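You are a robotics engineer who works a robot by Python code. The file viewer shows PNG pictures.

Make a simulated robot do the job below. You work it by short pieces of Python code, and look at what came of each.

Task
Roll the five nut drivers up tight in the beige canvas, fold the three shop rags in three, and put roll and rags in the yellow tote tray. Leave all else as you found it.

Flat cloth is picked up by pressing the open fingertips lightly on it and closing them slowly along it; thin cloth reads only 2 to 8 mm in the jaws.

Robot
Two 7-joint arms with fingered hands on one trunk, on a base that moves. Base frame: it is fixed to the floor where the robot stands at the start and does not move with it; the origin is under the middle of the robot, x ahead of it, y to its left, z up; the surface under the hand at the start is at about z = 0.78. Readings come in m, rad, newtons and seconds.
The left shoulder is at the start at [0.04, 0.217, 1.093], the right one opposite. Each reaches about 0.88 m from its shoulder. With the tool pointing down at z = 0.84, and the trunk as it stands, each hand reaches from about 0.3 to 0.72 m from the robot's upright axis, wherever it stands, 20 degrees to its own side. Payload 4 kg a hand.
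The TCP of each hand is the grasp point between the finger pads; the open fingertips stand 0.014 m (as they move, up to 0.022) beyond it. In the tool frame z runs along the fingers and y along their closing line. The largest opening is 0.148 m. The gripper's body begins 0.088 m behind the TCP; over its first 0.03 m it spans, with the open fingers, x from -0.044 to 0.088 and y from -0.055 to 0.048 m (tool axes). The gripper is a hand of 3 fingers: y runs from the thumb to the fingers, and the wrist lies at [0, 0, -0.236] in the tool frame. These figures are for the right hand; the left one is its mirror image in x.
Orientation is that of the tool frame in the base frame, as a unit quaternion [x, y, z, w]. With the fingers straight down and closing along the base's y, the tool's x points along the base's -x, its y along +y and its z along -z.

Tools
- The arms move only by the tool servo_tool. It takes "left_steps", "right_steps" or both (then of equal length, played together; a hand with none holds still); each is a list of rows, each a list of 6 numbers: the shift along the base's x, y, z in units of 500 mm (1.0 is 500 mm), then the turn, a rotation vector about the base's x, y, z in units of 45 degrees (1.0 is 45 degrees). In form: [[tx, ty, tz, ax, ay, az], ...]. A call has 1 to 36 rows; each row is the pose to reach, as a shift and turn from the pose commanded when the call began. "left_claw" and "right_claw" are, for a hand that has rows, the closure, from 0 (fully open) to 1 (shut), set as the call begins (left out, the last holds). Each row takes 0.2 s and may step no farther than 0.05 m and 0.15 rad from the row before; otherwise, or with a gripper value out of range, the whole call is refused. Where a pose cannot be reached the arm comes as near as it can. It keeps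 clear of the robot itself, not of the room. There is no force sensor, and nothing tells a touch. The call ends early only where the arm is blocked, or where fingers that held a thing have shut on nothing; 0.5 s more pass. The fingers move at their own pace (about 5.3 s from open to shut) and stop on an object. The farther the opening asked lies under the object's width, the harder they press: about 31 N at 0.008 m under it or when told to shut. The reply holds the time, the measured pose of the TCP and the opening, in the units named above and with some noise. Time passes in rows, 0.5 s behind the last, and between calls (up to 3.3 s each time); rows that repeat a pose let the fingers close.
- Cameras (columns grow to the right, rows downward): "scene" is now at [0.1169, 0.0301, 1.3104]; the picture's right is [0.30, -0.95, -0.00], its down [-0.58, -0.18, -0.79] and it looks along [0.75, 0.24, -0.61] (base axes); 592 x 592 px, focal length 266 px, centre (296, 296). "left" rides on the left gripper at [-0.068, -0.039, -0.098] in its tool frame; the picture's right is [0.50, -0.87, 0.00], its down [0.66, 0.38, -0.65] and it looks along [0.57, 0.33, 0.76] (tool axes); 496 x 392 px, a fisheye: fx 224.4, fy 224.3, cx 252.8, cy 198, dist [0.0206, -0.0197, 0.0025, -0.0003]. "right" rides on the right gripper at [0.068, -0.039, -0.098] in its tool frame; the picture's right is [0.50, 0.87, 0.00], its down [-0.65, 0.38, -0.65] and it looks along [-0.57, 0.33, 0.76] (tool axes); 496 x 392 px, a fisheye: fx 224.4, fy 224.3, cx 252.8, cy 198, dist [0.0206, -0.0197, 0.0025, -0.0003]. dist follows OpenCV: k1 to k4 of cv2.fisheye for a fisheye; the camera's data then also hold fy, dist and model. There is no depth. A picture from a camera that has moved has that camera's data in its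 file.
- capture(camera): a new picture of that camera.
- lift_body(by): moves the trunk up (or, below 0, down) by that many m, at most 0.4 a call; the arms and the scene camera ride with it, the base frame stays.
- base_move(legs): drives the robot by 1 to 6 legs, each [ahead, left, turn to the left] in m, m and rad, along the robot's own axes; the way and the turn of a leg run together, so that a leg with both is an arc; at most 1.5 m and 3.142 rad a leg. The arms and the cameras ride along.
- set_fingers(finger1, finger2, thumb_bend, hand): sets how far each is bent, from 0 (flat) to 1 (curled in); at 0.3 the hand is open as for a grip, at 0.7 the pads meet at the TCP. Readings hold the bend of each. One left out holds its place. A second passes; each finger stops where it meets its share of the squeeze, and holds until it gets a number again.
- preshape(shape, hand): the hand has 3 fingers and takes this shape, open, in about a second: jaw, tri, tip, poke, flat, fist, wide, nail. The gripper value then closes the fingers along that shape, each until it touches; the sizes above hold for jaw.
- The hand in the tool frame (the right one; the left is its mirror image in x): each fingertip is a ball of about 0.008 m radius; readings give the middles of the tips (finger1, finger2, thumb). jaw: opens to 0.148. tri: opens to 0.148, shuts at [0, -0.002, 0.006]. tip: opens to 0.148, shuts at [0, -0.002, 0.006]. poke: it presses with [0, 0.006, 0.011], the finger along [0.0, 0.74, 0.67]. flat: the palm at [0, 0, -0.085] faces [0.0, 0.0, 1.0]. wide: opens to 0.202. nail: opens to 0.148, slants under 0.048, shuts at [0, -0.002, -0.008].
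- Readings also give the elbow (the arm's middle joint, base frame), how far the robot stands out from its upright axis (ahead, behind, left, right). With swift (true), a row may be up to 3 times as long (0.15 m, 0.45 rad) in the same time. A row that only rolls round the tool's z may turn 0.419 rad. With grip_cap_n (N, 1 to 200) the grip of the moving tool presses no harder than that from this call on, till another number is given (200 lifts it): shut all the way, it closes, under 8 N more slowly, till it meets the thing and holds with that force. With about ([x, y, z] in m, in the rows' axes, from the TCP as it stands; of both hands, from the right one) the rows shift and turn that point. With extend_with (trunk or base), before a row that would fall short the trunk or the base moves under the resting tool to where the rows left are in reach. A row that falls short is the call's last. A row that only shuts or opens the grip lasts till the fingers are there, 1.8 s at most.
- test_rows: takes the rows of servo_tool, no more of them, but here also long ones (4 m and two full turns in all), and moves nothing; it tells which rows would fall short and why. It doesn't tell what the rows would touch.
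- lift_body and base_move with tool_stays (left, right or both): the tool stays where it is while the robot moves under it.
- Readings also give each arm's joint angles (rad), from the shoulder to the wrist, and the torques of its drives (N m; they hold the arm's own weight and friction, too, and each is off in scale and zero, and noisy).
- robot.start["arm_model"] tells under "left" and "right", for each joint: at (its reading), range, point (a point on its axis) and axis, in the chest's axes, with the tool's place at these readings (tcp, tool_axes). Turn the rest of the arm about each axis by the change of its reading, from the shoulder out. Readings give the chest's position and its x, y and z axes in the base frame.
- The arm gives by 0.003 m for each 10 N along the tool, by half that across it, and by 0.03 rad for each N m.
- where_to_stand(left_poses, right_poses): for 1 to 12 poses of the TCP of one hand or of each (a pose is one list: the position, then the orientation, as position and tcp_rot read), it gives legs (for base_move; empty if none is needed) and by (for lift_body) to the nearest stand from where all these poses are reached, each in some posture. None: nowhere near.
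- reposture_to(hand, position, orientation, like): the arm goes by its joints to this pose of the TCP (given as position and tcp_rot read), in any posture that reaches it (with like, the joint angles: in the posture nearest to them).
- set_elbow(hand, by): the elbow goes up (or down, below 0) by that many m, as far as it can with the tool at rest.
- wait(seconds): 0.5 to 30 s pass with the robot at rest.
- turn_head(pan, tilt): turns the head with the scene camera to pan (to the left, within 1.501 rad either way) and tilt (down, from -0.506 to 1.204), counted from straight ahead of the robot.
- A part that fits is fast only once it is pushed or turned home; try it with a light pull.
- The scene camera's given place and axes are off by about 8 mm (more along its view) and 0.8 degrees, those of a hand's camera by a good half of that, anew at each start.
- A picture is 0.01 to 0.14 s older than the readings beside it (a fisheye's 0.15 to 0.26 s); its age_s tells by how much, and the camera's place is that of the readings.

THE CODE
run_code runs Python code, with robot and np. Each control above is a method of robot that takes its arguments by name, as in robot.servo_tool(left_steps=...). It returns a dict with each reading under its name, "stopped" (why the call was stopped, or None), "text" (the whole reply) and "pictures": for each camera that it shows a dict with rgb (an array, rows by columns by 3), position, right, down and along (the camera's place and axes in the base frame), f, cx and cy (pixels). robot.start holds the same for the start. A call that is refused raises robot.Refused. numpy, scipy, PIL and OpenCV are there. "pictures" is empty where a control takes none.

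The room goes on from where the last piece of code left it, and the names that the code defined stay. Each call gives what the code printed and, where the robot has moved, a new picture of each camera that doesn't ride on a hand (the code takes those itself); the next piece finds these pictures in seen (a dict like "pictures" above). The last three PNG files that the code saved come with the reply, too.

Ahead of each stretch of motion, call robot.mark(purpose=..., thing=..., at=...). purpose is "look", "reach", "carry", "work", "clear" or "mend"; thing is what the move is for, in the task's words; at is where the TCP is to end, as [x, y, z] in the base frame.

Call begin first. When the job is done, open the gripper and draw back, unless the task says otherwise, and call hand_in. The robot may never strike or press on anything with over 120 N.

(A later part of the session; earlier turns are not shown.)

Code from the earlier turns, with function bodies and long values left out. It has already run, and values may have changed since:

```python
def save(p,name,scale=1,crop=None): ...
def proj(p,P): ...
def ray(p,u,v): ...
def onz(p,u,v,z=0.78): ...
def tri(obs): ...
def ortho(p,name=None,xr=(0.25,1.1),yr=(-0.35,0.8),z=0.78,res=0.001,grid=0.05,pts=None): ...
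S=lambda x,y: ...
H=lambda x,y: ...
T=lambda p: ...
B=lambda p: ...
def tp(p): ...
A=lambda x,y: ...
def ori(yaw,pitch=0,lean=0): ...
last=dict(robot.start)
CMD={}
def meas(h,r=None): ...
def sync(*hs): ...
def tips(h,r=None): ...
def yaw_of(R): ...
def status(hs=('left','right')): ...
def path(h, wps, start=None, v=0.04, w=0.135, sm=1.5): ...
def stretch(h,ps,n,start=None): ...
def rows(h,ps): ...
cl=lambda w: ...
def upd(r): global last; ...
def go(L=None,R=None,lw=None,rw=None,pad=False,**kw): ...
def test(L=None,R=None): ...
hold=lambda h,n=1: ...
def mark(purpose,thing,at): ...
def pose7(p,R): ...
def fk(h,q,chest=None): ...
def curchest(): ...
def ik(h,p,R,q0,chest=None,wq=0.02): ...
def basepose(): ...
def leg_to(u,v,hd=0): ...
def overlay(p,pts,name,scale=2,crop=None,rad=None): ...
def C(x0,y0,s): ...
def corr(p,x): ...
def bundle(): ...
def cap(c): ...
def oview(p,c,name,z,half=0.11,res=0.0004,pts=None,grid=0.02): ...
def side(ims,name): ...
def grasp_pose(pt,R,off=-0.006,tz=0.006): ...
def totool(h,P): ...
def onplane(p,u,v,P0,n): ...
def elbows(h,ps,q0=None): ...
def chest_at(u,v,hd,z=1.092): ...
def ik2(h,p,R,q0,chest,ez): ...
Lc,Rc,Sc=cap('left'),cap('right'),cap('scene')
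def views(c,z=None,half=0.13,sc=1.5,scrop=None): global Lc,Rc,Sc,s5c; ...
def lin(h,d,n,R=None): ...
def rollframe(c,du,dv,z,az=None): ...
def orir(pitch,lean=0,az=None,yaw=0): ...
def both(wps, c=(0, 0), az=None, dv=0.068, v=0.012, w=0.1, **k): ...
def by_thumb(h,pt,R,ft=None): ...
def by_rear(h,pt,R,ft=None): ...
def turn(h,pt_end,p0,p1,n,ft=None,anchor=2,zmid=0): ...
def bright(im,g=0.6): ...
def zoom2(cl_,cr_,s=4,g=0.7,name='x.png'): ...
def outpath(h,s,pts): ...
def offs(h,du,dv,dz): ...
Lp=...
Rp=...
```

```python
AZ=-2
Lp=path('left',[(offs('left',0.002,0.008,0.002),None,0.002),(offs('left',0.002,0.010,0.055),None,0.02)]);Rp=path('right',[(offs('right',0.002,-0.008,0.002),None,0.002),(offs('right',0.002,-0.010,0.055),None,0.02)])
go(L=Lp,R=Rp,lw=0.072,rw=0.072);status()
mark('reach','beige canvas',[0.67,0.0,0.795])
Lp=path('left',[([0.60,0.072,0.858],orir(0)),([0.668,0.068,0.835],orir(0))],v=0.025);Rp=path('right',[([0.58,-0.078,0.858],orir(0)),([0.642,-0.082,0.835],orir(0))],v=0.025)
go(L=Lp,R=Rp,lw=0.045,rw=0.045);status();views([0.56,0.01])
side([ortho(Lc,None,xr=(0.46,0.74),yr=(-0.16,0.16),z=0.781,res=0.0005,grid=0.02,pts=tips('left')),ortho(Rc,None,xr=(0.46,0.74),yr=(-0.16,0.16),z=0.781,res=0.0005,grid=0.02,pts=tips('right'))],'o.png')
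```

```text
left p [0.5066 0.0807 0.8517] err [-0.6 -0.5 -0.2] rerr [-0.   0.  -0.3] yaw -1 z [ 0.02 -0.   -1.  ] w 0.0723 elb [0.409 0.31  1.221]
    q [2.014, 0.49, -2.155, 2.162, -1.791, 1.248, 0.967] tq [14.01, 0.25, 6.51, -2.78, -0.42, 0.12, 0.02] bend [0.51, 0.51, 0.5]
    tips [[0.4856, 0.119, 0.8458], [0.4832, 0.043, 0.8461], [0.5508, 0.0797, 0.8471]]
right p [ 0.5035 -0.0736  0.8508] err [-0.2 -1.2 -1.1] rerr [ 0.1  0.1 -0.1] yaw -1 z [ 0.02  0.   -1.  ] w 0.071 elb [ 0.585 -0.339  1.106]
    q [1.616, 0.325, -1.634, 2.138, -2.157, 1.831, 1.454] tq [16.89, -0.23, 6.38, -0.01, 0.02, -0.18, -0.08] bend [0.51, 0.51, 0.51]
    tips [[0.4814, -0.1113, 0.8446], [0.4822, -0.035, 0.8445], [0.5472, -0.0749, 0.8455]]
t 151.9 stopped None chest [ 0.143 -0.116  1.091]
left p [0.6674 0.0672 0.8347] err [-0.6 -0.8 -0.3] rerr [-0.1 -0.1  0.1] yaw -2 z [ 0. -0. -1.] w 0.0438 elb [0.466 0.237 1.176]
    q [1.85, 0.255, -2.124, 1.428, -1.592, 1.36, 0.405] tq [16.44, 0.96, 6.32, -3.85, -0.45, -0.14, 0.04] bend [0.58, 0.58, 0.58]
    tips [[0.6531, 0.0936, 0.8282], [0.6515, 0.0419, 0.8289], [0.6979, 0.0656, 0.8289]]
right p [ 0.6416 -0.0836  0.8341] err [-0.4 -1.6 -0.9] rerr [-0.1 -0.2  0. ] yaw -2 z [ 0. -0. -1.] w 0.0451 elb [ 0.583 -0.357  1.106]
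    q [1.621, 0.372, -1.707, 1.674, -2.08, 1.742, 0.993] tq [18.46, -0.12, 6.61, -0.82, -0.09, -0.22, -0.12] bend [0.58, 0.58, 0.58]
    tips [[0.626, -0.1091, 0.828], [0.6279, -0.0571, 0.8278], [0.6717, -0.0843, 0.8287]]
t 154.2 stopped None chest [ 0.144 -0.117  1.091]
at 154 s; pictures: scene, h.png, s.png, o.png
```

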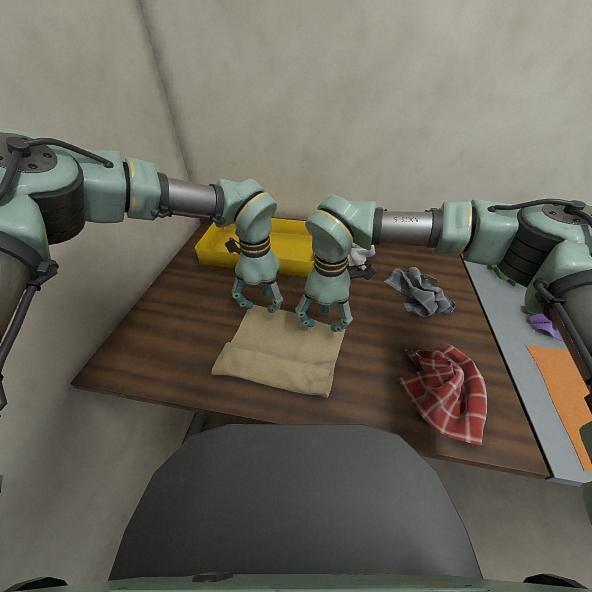

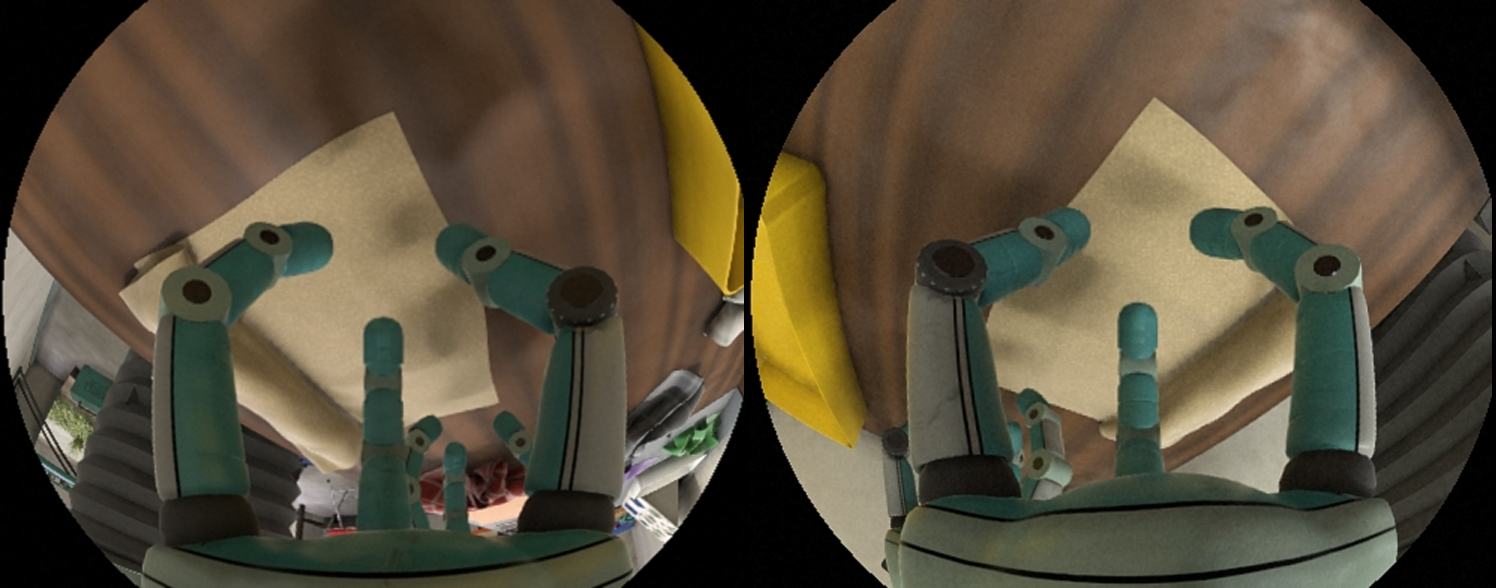

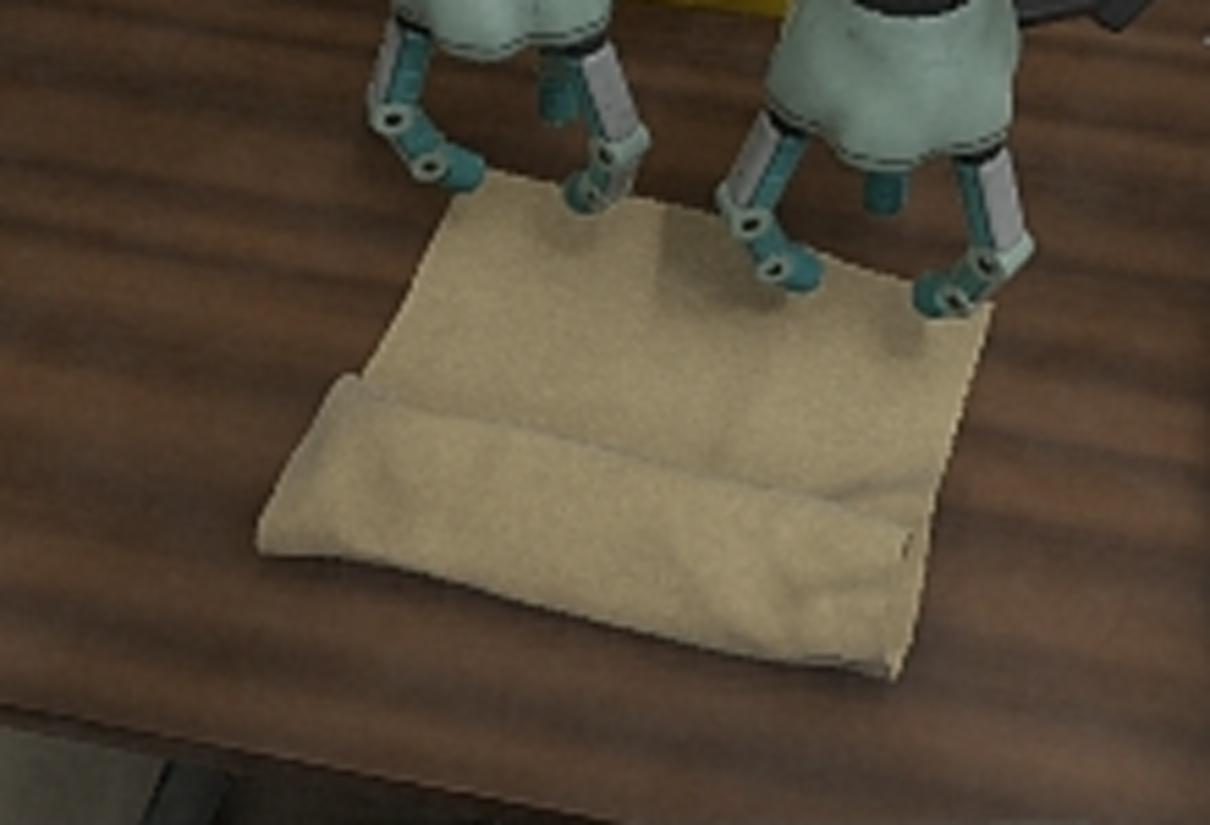

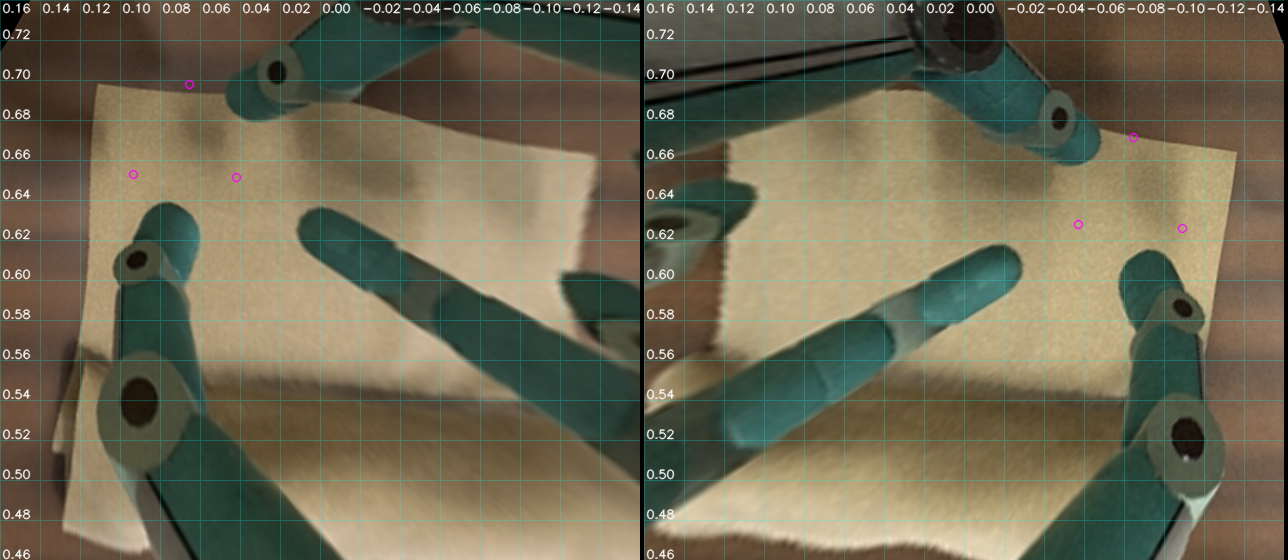

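```python
Lp=path('left',[([0.662,0.068,0.805],orir(0),0.018),([0.662,0.068,0.7945],None,0.007)]);Rp=path('right',[([0.640,-0.082,0.805],orir(0,az=-8),0.018),([0.640,-0.082,0.795],None,0.007)])
go(L=Lp,R=Rp);status()
mark('work','beige canvas',[0.52,0.0,0.83])
go(L=hold('left'),R=hold('right'),lw=0,rw=0,grip_cap_n=6);status()
go(L=path('left',[(CMD['left'][0]+[0.002,0,0.025],None)],v=0.01),R=path('right',[(CMD['right'][0]+[0.002,0,0.025],None)],v=0.01));status();views([0.60,0.01])
```

```text
left p [0.6617 0.0668 0.7951] err [-0.3 -1.2  0.6] rerr [-0.1 -0.1  0.1] yaw -2 z [ 0. -0. -1.] w 0.044 elb [0.47  0.238 1.152]
    q [1.784, 0.255, -2.14, 1.443, -1.635, 1.292, 0.468] tq [16.0, 0.52, 5.9, -2.43, -0.49, -0.06, 0.06] bend [0.58, 0.58, 0.58]
    tips [[0.6474, 0.0933, 0.7886], [0.6458, 0.0415, 0.7893], [0.6922, 0.0653, 0.7893]]
right p [ 0.6401 -0.0833  0.7952] err [ 0.1 -1.3  0.2] rerr [-0.1 -0.1  0.2] yaw -8 z [ 0. -0. -1.] w 0.0453 elb [ 0.584 -0.355  1.078]
    q [1.543, 0.367, -1.717, 1.662, -2.136, 1.702, 1.115] tq [16.98, -0.15, 6.01, -0.39, 0.01, -0.32, -0.05] bend [0.58, 0.58, 0.58]
    tips [[0.622, -0.1071, 0.7891], [0.6291, -0.0555, 0.7889], [0.6699, -0.087, 0.7897]]
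t 155.5 stopped None chest [ 0.143 -0.117  1.091]
left p [0.6619 0.0668 0.7961] err [-0.1 -1.2  1.6] rerr [-0.1 -0.2  0.1] yaw -2 z [ 0. -0. -1.] w 0.0 elb [0.47  0.238 1.152]
    q [1.784, 0.255, -2.14, 1.442, -1.635, 1.293, 0.466] tq [15.05, -0.05, 5.47, -2.52, -0.46, 0.11, 0.0] bend [0.68, 0.69, 0.7]
    tips [[0.6554, 0.0753, 0.7889], [0.6555, 0.0562, 0.7929], [0.6669, 0.0666, 0.7894]]
right p [ 0.6406 -0.0834  0.796 ] err [ 0.6 -1.4  1. ] rerr [-0.  -0.2  0.2] yaw -8 z [ 0. -0. -1.] w 0.0026 elb [ 0.584 -0.355  1.078]
    q [1.543, 0.367, -1.717, 1.658, -2.135, 1.702, 1.112] tq [16.38, 0.18, 5.1, 0.19, 0.26, -0.08, 0.0] bend [0.68, 0.67, 0.7]
    tips [[0.633, -0.0914, 0.7895], [0.635, -0.0695, 0.792], [0.6455, -0.0843, 0.7887]]
t 157.9 stopped None chest [ 0.143 -0.117  1.091]
left p [0.6639 0.0666 0.8188] err [-0.1 -1.4 -0.7] rerr [-0.1 -0.1  0.1] yaw -2 z [ 0. -0. -1.] w 0.0 elb [0.467 0.238 1.167]
    q [1.824, 0.258, -2.128, 1.443, -1.613, 1.332, 0.438] tq [17.64, 0.68, 6.38, -3.91, -0.51, 0.1, -0.06] bend [0.68, 0.69, 0.7]
    tips [[0.6574, 0.0751, 0.8116], [0.6575, 0.056, 0.8156], [0.6689, 0.0665, 0.8121]]
right p [ 0.6414 -0.0833  0.8189] err [-0.6 -1.3 -1.1] rerr [-0.2  0.   0.2] yaw -8 z [-0. -0. -1.] w 0.0019 elb [ 0.584 -0.356  1.094]
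    q [1.587, 0.37, -1.703, 1.667, -2.107, 1.735, 1.096] tq [19.04, 1.27, 6.44, -0.58, 0.06, 0.01, -0.07] bend [0.68, 0.67, 0.7]
    tips [[0.6324, -0.0903, 0.8117], [0.6352, -0.0693, 0.8166], [0.6463, -0.0842, 0.8116]]
t 159.3 stopped None chest [ 0.143 -0.117  1.091]
at 159 s; pictures: scene, h.png, s.png
```

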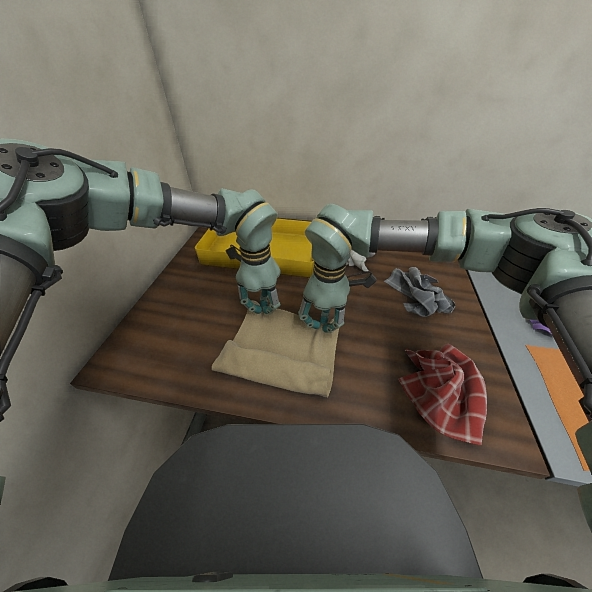

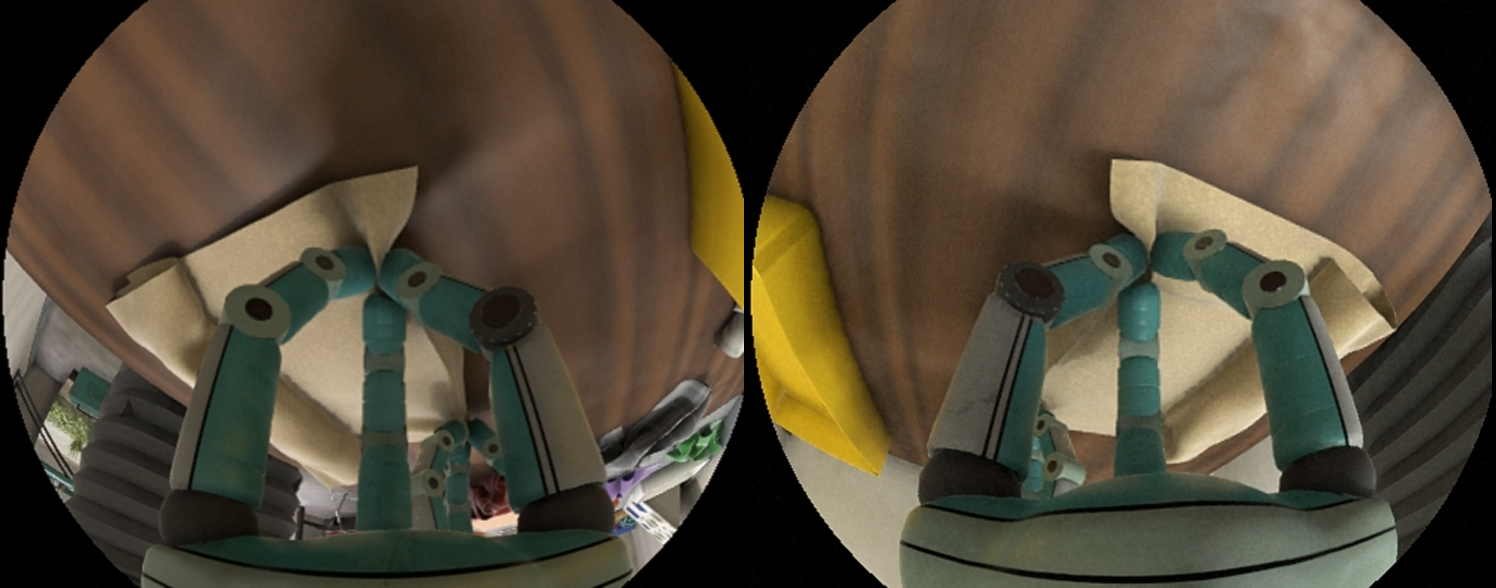

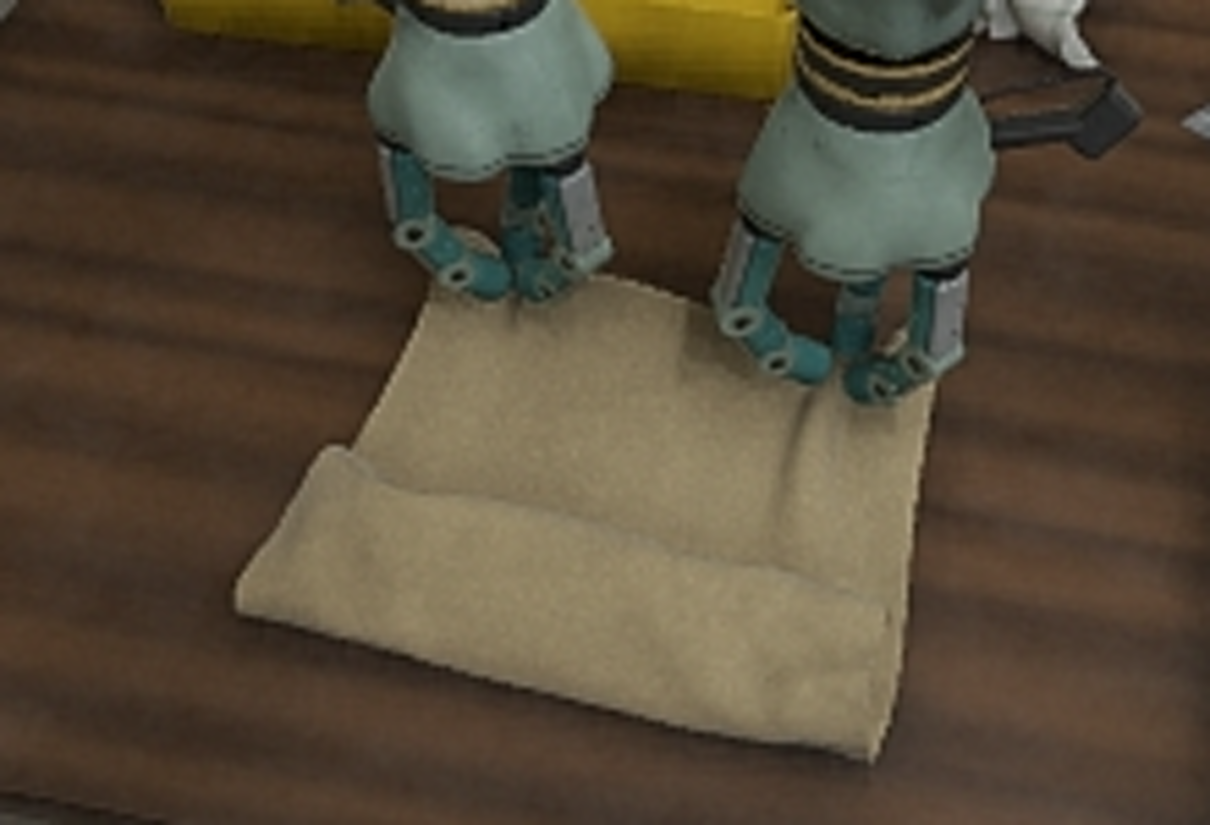

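```python
Lp=path('left',[([0.722,0.066,0.812],orir(5))],v=0.01);Rp=path('right',[([0.716,-0.084,0.812],orir(5))],v=0.01)
r=test(L=Lp,R=Rp)
if 'every row' in r['text']:
    go(L=Lp,R=Rp);status();views([0.62,0.01])
    side([ortho(Lc,None,xr=(0.5,0.78),yr=(-0.16,0.16),z=0.781,res=0.0005,grid=0.02,pts=tips('left')),ortho(Sc,None,xr=(0.5,0.78),yr=(-0.16,0.16),z=0.79,res=0.0005,grid=0.02)],'o.png')
```

```text
every row is in reach
left fingertips at the last pose, as now bent (base frame): [[0.625, 0.357, 0.804], [0.632, 0.339, 0.808], [0.639, 0.354, 0.806]]
right fingertips at the last pose, as now bent (base frame): [[0.686, 0.201, 0.804], [0.677, 0.222, 0.808], [0.694, 0.214, 0.805]]
left p [0.7221 0.0654 0.8117] err [ 0.1 -0.6 -0.3] rerr [ 0.1 -0.2  0.1] yaw -2 z [ 0.09 -0.   -1.  ] w 0.0 elb [0.48  0.214 1.147]
    q [1.766, 0.187, -2.115, 1.225, -1.625, 1.299, 0.344] tq [17.82, 1.11, 5.82, -3.66, -0.67, -0.12, 0.02] bend [0.68, 0.69, 0.7]
    tips [[0.7163, 0.074, 0.8039], [0.716, 0.0549, 0.8079], [0.7277, 0.0653, 0.8055]]
right p [ 0.7159 -0.0852  0.8107] err [-0.1 -1.2 -1.3] rerr [-0.1 -0.2  0. ] yaw -2 z [ 0.09 -0.   -1.  ] w 0.0019 elb [ 0.585 -0.34   1.094]
    q [1.592, 0.326, -1.749, 1.429, -2.119, 1.655, 0.848] tq [19.71, 0.07, 6.64, -1.11, -0.26, -0.3, -0.06] bend [0.68, 0.67, 0.7]
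    tips [[0.7083, -0.0931, 0.8028], [0.7084, -0.072, 0.8077], [0.7214, -0.0856, 0.8039]]
t 161.6 stopped None chest [ 0.144 -0.117  1.091]
at 162 s; pictures: scene, h.png, s.png, o.png
```

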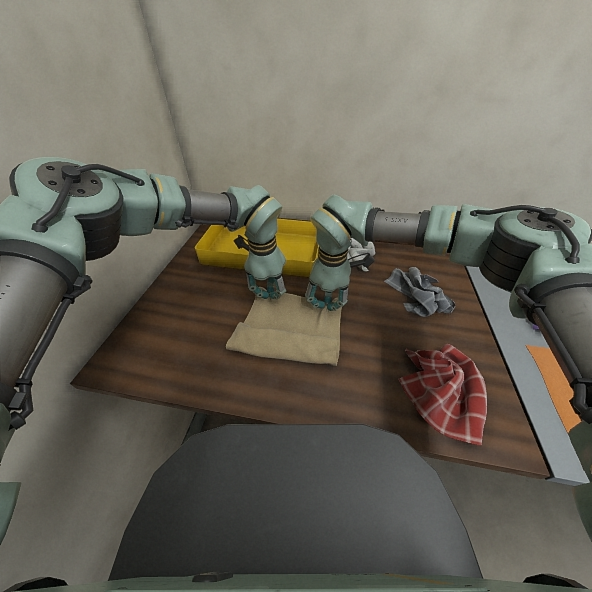

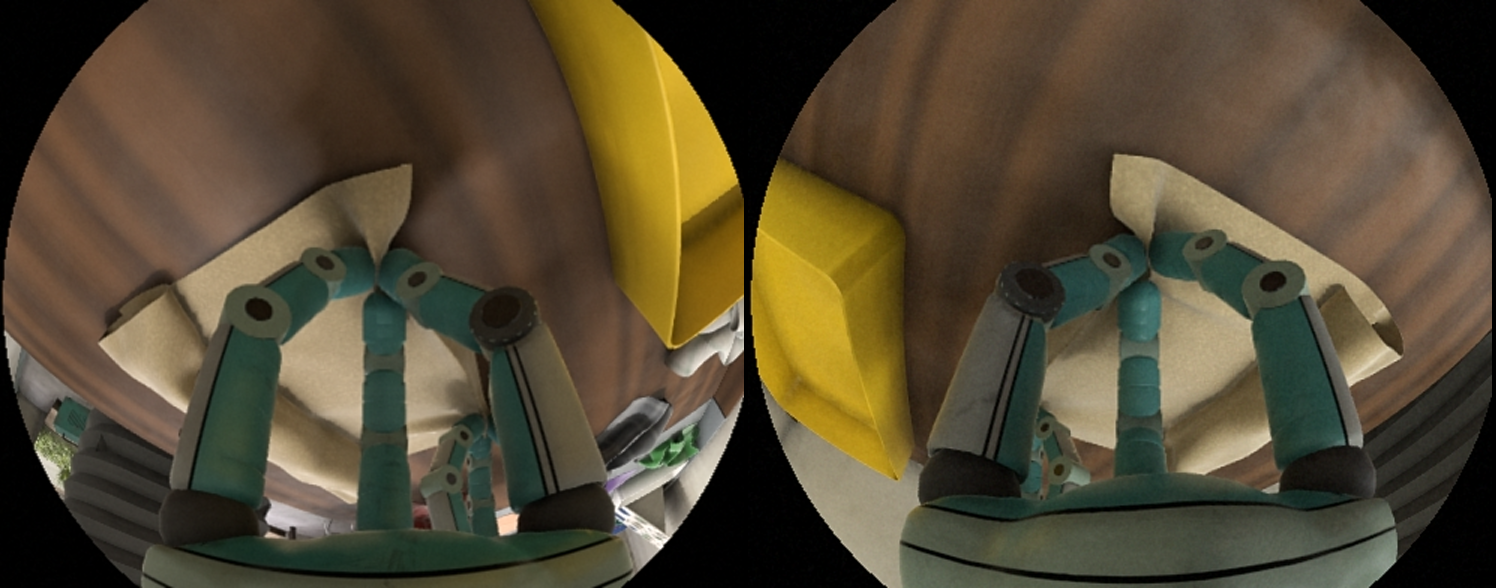

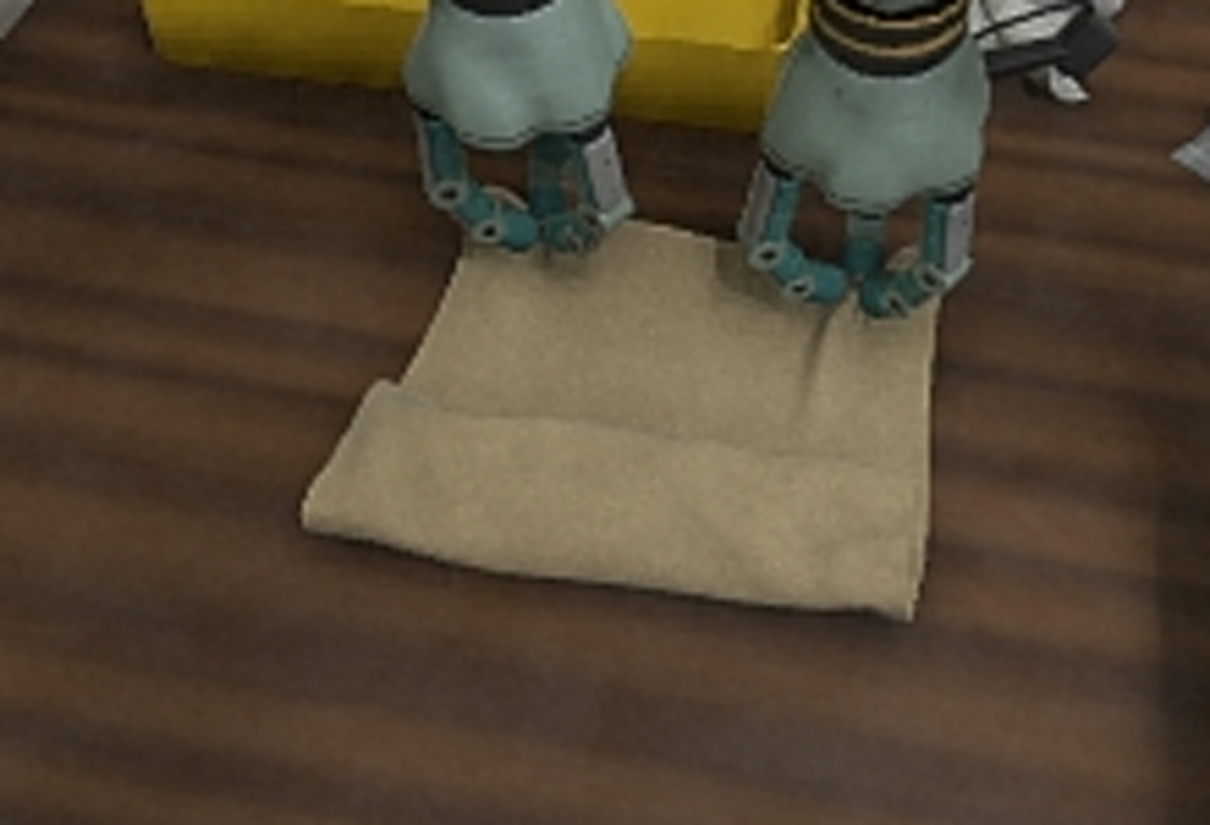

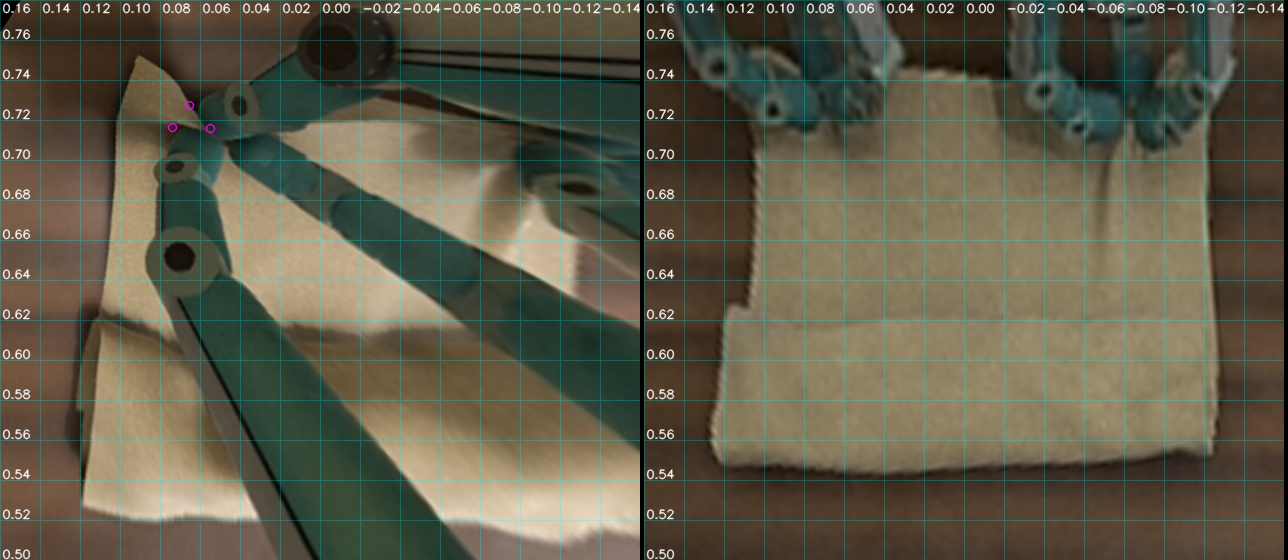

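```python
AZ=0
wp=[(0.695,0.857,6),(0.657,0.888,8),(0.612,0.90,11),(0.555,0.877,16),(0.528,0.838,20),(0.521,0.815,22)]
Lp=path('left',[([u,0.069,z],orir(p)) for u,z,p in wp],v=0.018);Rp=path('right',[([u+0.008*(i>2),-0.081,z],orir(p)) for i,(u,z,p) in enumerate(wp)],v=0.018)
print(elbows('left',Lp)[::3].round(2));r=test(L=Lp,R=Rp)
if 'every row' in r['text']:
    go(L=Lp,R=Rp);status();views([0.56,0.01])
    side([oview(Lc,[0.57,0.05],None,0.8,half=0.11,res=0.00035,pts=tips('left')),oview(Rc,[0.57,-0.05],None,0.8,half=0.11,res=0.00035,pts=tips('right'))],'o.png')
```

```text
[[ 0.48  0.21  1.15  0.    0.    1.77  0.19 -2.11  1.21 -1.62  1.31  0.33]
 [ 0.46  0.24  1.18  0.    0.    1.87  0.26 -2.11  1.41 -1.64  1.32  0.46]
 [ 0.44  0.26  1.22  0.    0.    1.97  0.35 -2.1   1.65 -1.69  1.3   0.63]
 [ 0.42  0.29  1.23  0.    0.    2.04  0.43 -2.1   1.93 -1.82  1.25  0.87]
 [ 0.41  0.3   1.23  0.    0.    2.03  0.48 -2.12  2.19 -2.05  1.23  1.17]
 [ 0.42  0.31  1.2   0.    0.    1.94  0.49 -2.17  2.35 -2.39  1.28  1.42]]
every row is in reach
left fingertips at the last pose, as now bent (base frame): [[0.442, 0.279, 0.806], [0.449, 0.261, 0.809], [0.455, 0.276, 0.81]]
right fingertips at the last pose, as now bent (base frame): [[0.516, 0.129, 0.805], [0.506, 0.149, 0.808], [0.523, 0.142, 0.81]]
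left p [0.5207 0.0682 0.8147] err [-0.3 -0.8 -0.3] rerr [-0.  -0.2  0. ] yaw 0 z [ 0.38 -0.   -0.93] w 0.0 elb [0.428 0.299 1.191]
    q [1.922, 0.443, -2.246, 2.402, -2.536, 1.283, 1.571] tq [12.19, -0.43, 5.21, -0.99, -0.66, 0.17, 0.05] bend [0.68, 0.69, 0.7]
    tips [[0.5171, 0.0765, 0.8055], [0.516, 0.057, 0.8101], [0.5278, 0.0682, 0.8104]]
right p [ 0.5289 -0.0817  0.8139] err [-0.1 -0.7 -1.1] rerr [-0.   0.1 -0.1] yaw -0 z [ 0.37 -0.   -0.93] w 0.0016 elb [ 0.585 -0.306  1.111]
    q [1.648, 0.232, -1.874, 2.297, -2.613, 1.901, 1.698] tq [15.63, -0.4, 5.17, -0.2, -0.18, 0.11, -0.09] bend [0.68, 0.68, 0.7]
    tips [[0.5241, -0.0898, 0.8042], [0.5235, -0.0699, 0.8088], [0.5361, -0.0819, 0.809]]
t 165.8 stopped None chest [ 0.143 -0.116  1.092]
at 166 s; pictures: scene, h.png, s.png, o.png
```

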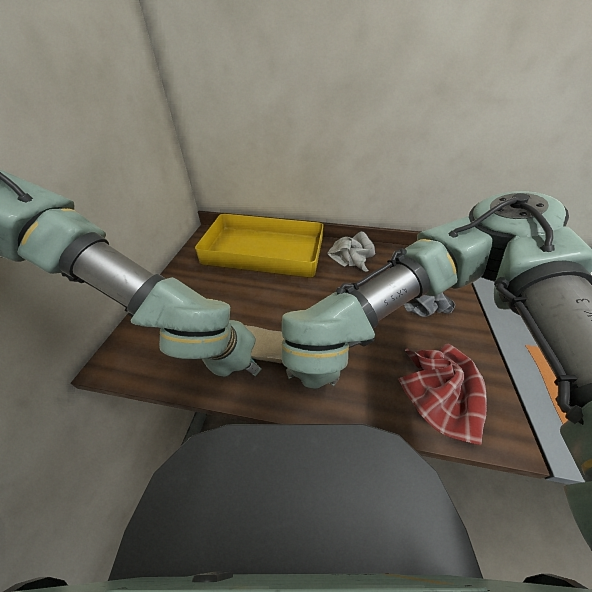

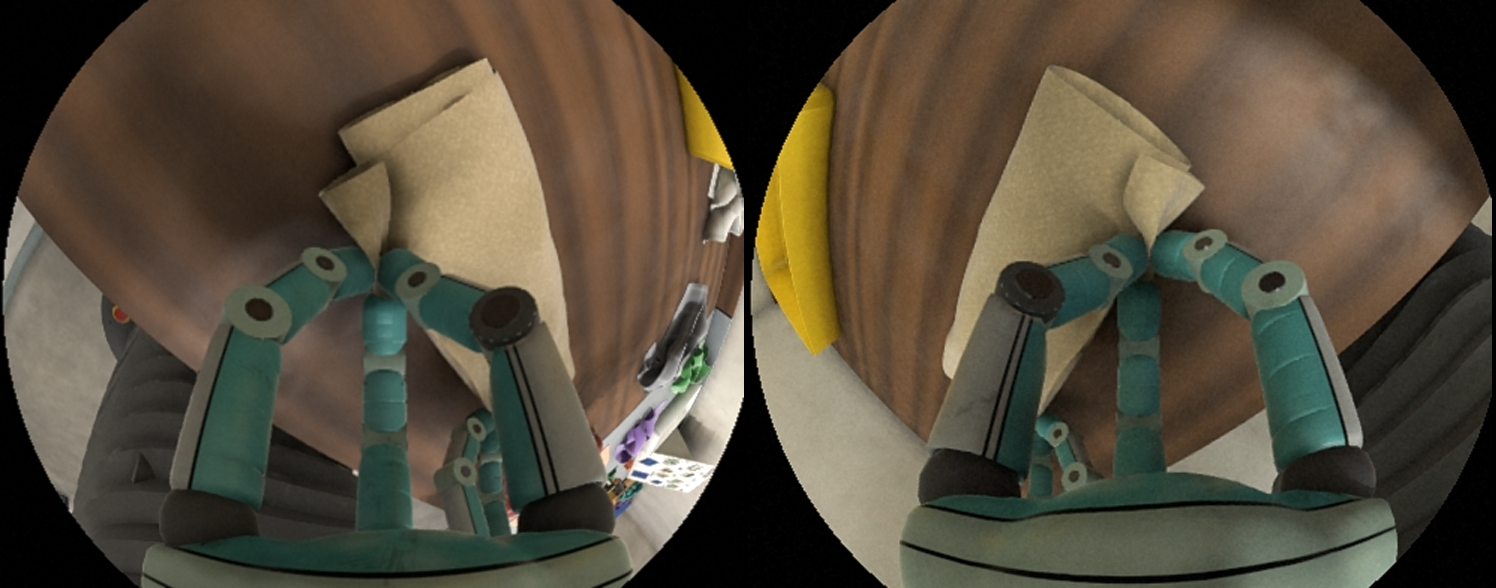

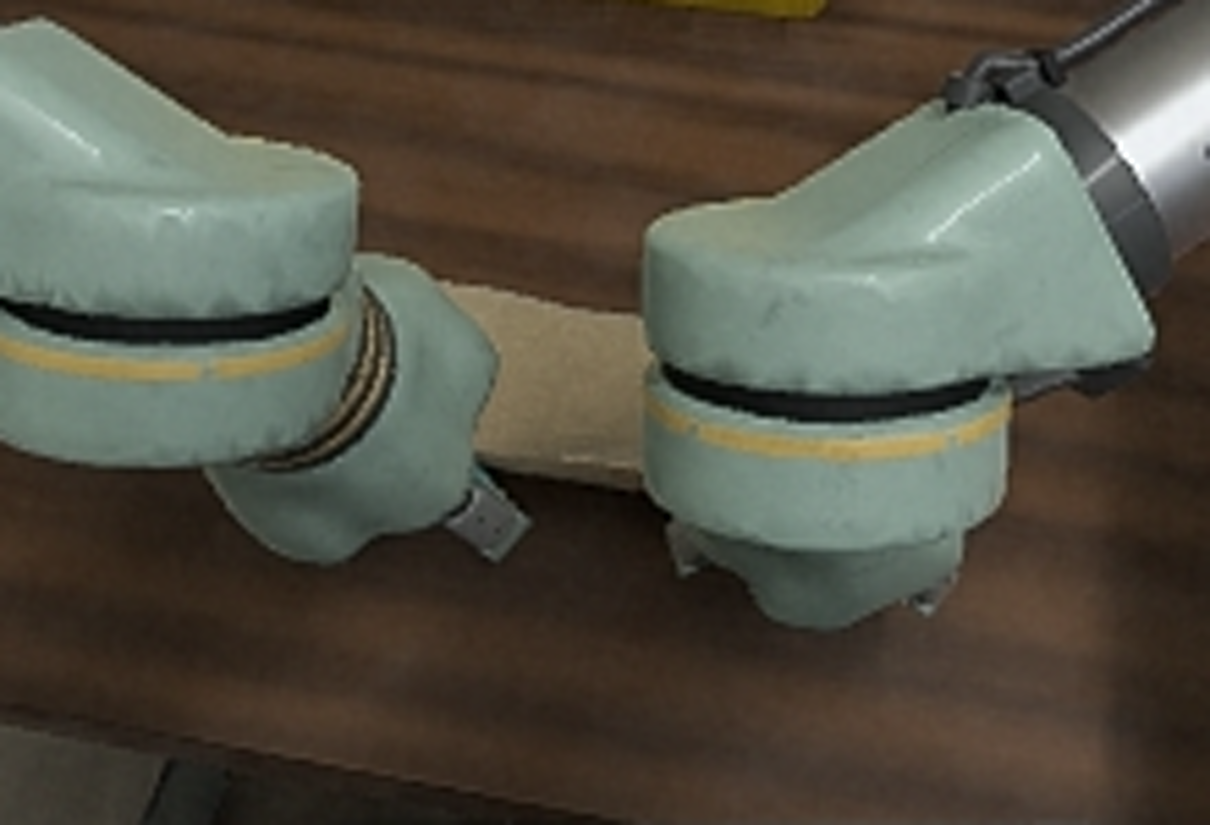

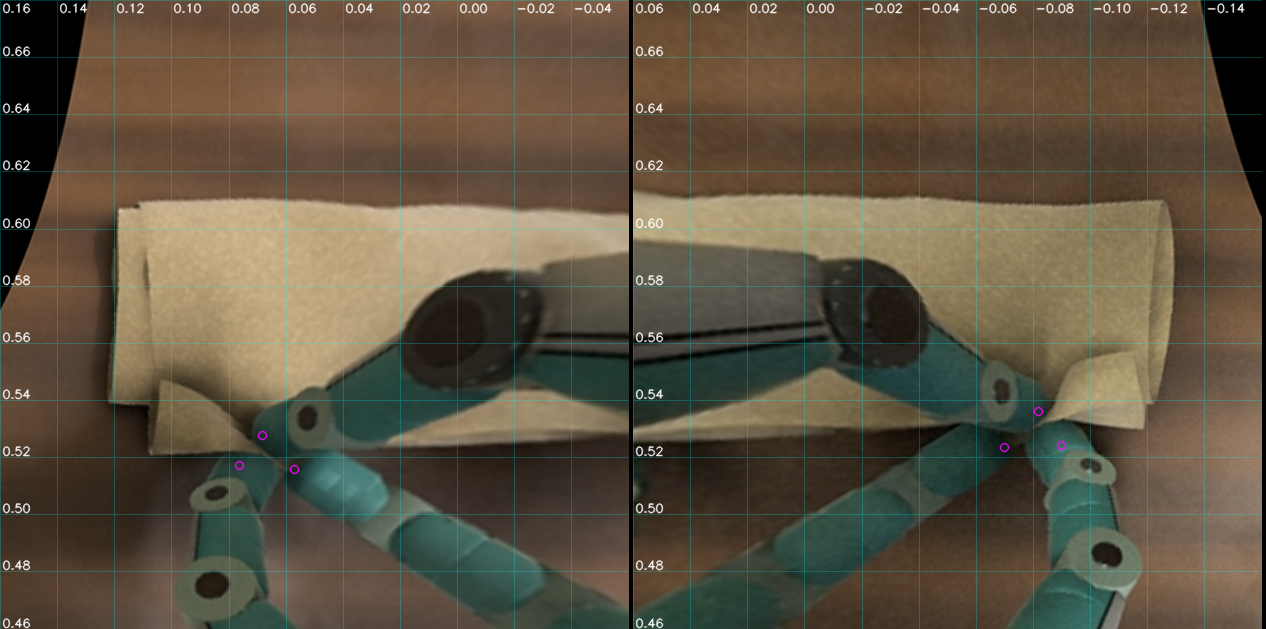

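```python
go(L=path('left',[([0.521,0.069,0.800],orir(20))],v=0.006),R=path('right',[([0.527,-0.081,0.801],orir(20))],v=0.006));status()
mark('clear','beige canvas',[0.52,0.0,0.88])
Lp=hold('left',2)+path('left',[([0.510,0.069,0.808],orir(18),0.005),([0.512,0.066,0.845],orir(8),0.015),([0.53,0.06,0.885],orir(0),0.02)])
Rp=hold('right',2)+path('right',[([0.516,-0.081,0.809],orir(18),0.005),([0.517,-0.085,0.845],orir(8),0.015),([0.53,-0.13,0.885],orir(0),0.02)])
r=test(L=Lp,R=Rp)
if 'every row' in r['text']:
    go(L=Lp,R=Rp,lw=0.045,rw=0.045);status();views([0.56,0.01])
    side([oview(Lc,[0.57,0.05],None,0.795,half=0.11,res=0.00035),oview(Rc,[0.57,-0.05],None,0.795,half=0.11,res=0.00035)],'o.png')
```

```text
left p [0.5205 0.0684 0.8   ] err [-0.5 -0.6  0. ] rerr [-0.2 -0.   0. ] yaw 0 z [ 0.34 -0.   -0.94] w 0.0 elb [0.431 0.299 1.18 ]
    q [1.887, 0.442, -2.25, 2.363, -2.508, 1.257, 1.543] tq [11.77, 0.59, 6.16, -0.94, -0.48, -0.02, -0.07] bend [0.68, 0.69, 0.7]
    tips [[0.5166, 0.0766, 0.7909], [0.5157, 0.0572, 0.7956], [0.5275, 0.0684, 0.7954]]
right p [ 0.5271 -0.0822  0.8   ] err [ 0.1 -1.2 -1. ] rerr [ 0.  -0.1 -0. ] yaw -0 z [ 0.34 -0.   -0.94] w 0.0016 elb [ 0.586 -0.311  1.098]
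    q [1.611, 0.244, -1.88, 2.276, -2.611, 1.873, 1.684] tq [15.1, 0.71, 5.75, -0.17, 0.12, -0.01, -0.18] bend [0.68, 0.68, 0.7]
    tips [[0.522, -0.0903, 0.7905], [0.5215, -0.0704, 0.7951], [0.5342, -0.0824, 0.7948]]
t 167.1 stopped None chest [ 0.143 -0.116  1.092]
every row is in reach
left fingertips at the last pose, as now bent (base frame): [[0.451, 0.273, 0.878], [0.459, 0.256, 0.882], [0.465, 0.271, 0.878]]
right fingertips at the last pose, as now bent (base frame): [[0.534, 0.083, 0.877], [0.526, 0.103, 0.881], [0.542, 0.097, 0.877]]
left p [0.5291 0.0581 0.8846] err [-0.9 -1.9 -0.4] rerr [-0.3 -0.   0.1] yaw 0 z [ 0. -0. -1.] w 0.0456 elb [0.415 0.287 1.242]
    q [2.063, 0.421, -2.112, 2.049, -1.651, 1.29, 0.883] tq [14.09, -0.38, 6.38, -3.32, -0.25, 0.18, 0.0] bend [0.58, 0.58, 0.58]
    tips [[0.5136, 0.085, 0.8784], [0.514, 0.0323, 0.8789], [0.5596, 0.0582, 0.8786]]
right p [ 0.5301 -0.1315  0.8845] err [ 0.1 -1.5 -0.5] rerr [ 0.3 -0.2  0. ] yaw 0 z [ 0.  0. -1.] w 0.0458 elb [ 0.574 -0.408  1.133]
    q [1.695, 0.513, -1.614, 2.178, -2.063, 1.84, 1.276] tq [16.68, 0.23, 5.8, -1.64, 0.12, 0.0, -0.14] bend [0.58, 0.58, 0.58]
    tips [[0.5149, -0.157, 0.8782], [0.5136, -0.1056, 0.8784], [0.5601, -0.1317, 0.8783]]
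t 170.6 stopped None chest [ 0.143 -0.117  1.092]
at 171 s; pictures: scene, h.png, s.png, o.png
```

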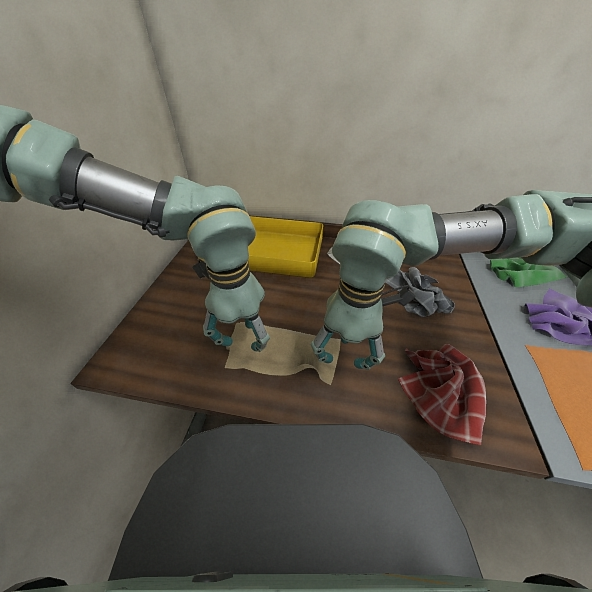

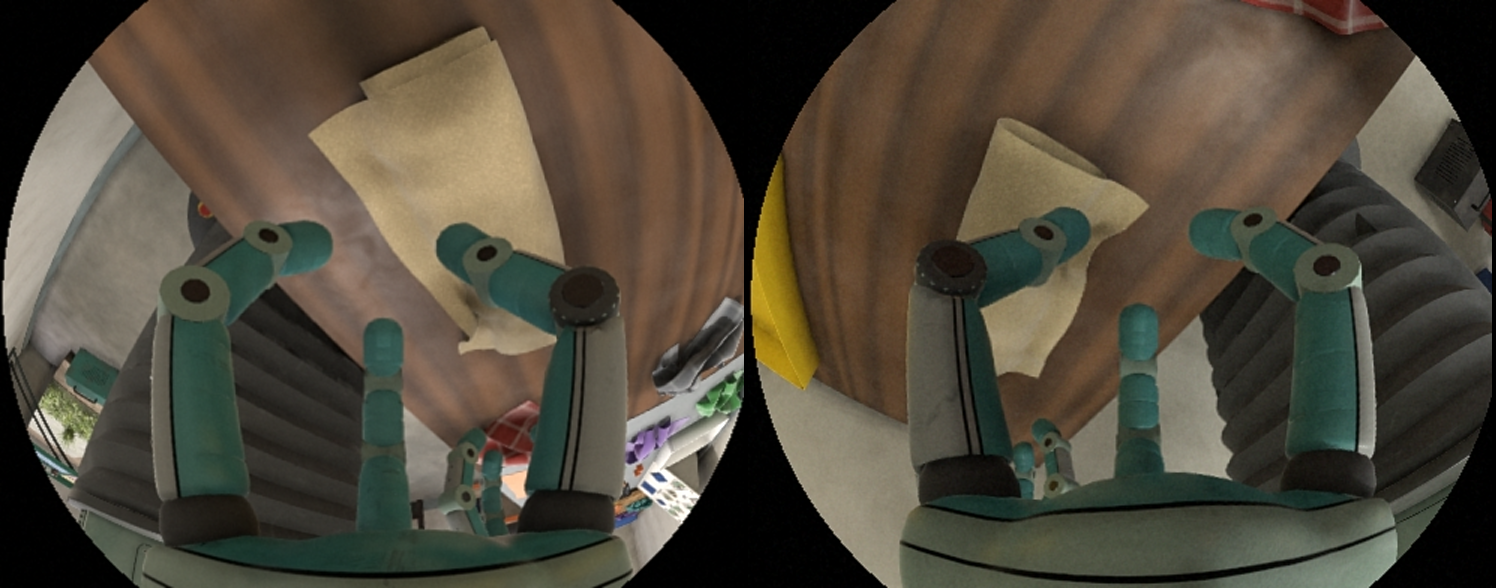

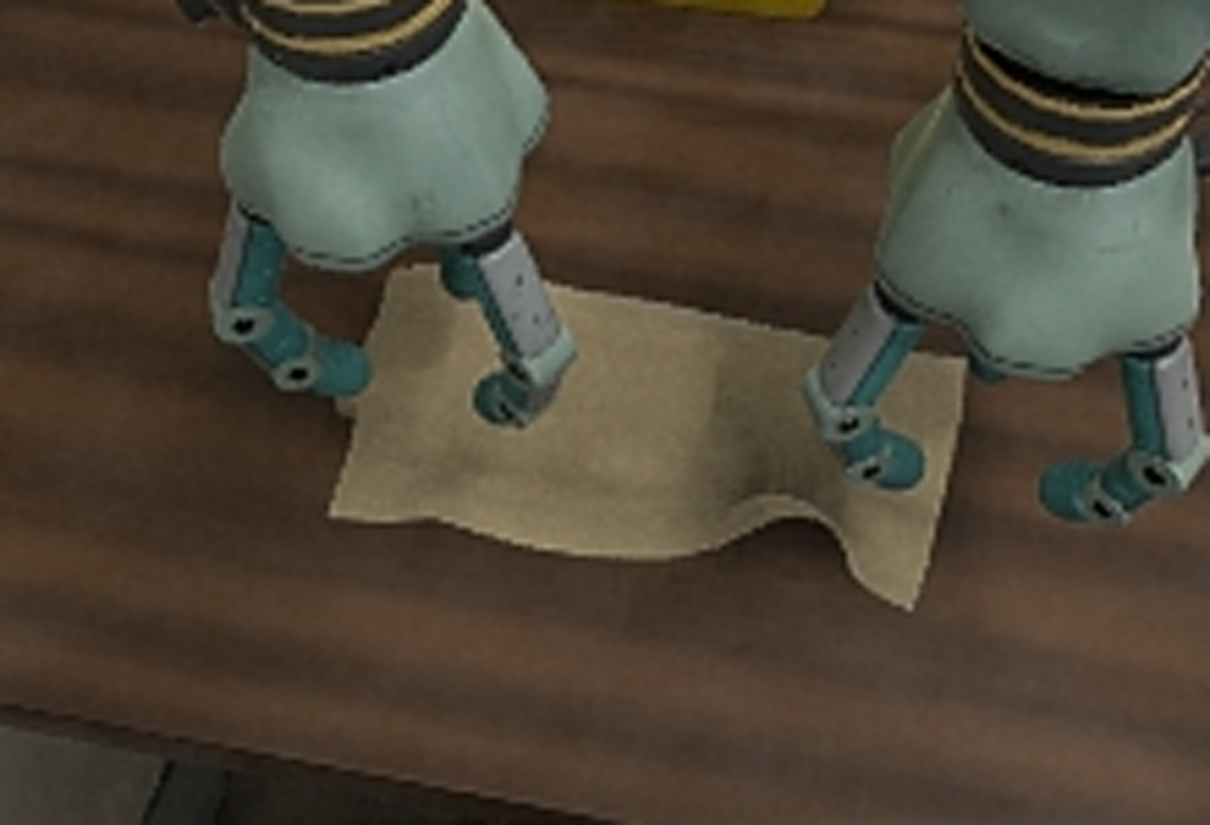

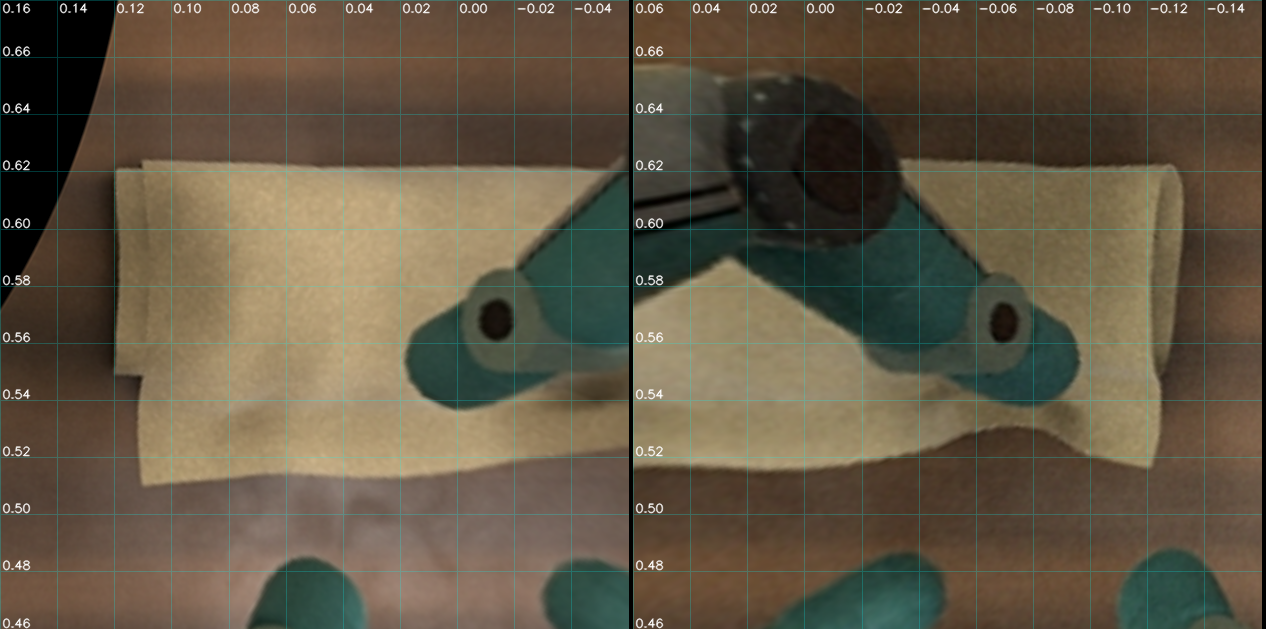

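```python
status()
print(basepose())
Sc=cap('scene')
save(Sc,'s.png',2)
ortho(Sc,'o.png',(0.40,1.08),(-0.55,0.42),0.785,0.001,0.05)
```

```text
left p [0.5291 0.0581 0.8846] err [-0.9 -1.9 -0.4] rerr [-0.3 -0.   0.1] yaw 0 z [ 0. -0. -1.] w 0.0456 elb [0.415 0.287 1.242]
    q [2.063, 0.421, -2.112, 2.049, -1.651, 1.29, 0.883] tq [14.09, -0.38, 6.38, -3.32, -0.25, 0.18, 0.0] bend [0.58, 0.58, 0.58]
    tips [[0.5136, 0.085, 0.8784], [0.514, 0.0323, 0.8789], [0.5596, 0.0582, 0.8786]]
right p [ 0.5301 -0.1315  0.8845] err [ 0.1 -1.5 -0.5] rerr [ 0.3 -0.2  0. ] yaw 0 z [ 0.  0. -1.] w 0.0458 elb [ 0.574 -0.408  1.133]
    q [1.695, 0.513, -1.614, 2.178, -2.063, 1.84, 1.276] tq [16.68, 0.23, 5.8, -1.64, 0.12, 0.0, -0.14] bend [0.58, 0.58, 0.58]
    tips [[0.5149, -0.157, 0.8782], [0.5136, -0.1056, 0.8784], [0.5601, -0.1317, 0.8783]]
t 170.6 stopped None chest [ 0.143 -0.117  1.092]
(array([ 0.1369, -0.1206]), np.float64(0.20086630877335526))
<lambda> (h, n=1)
at 171 s; pictures: s.png, o.png
```

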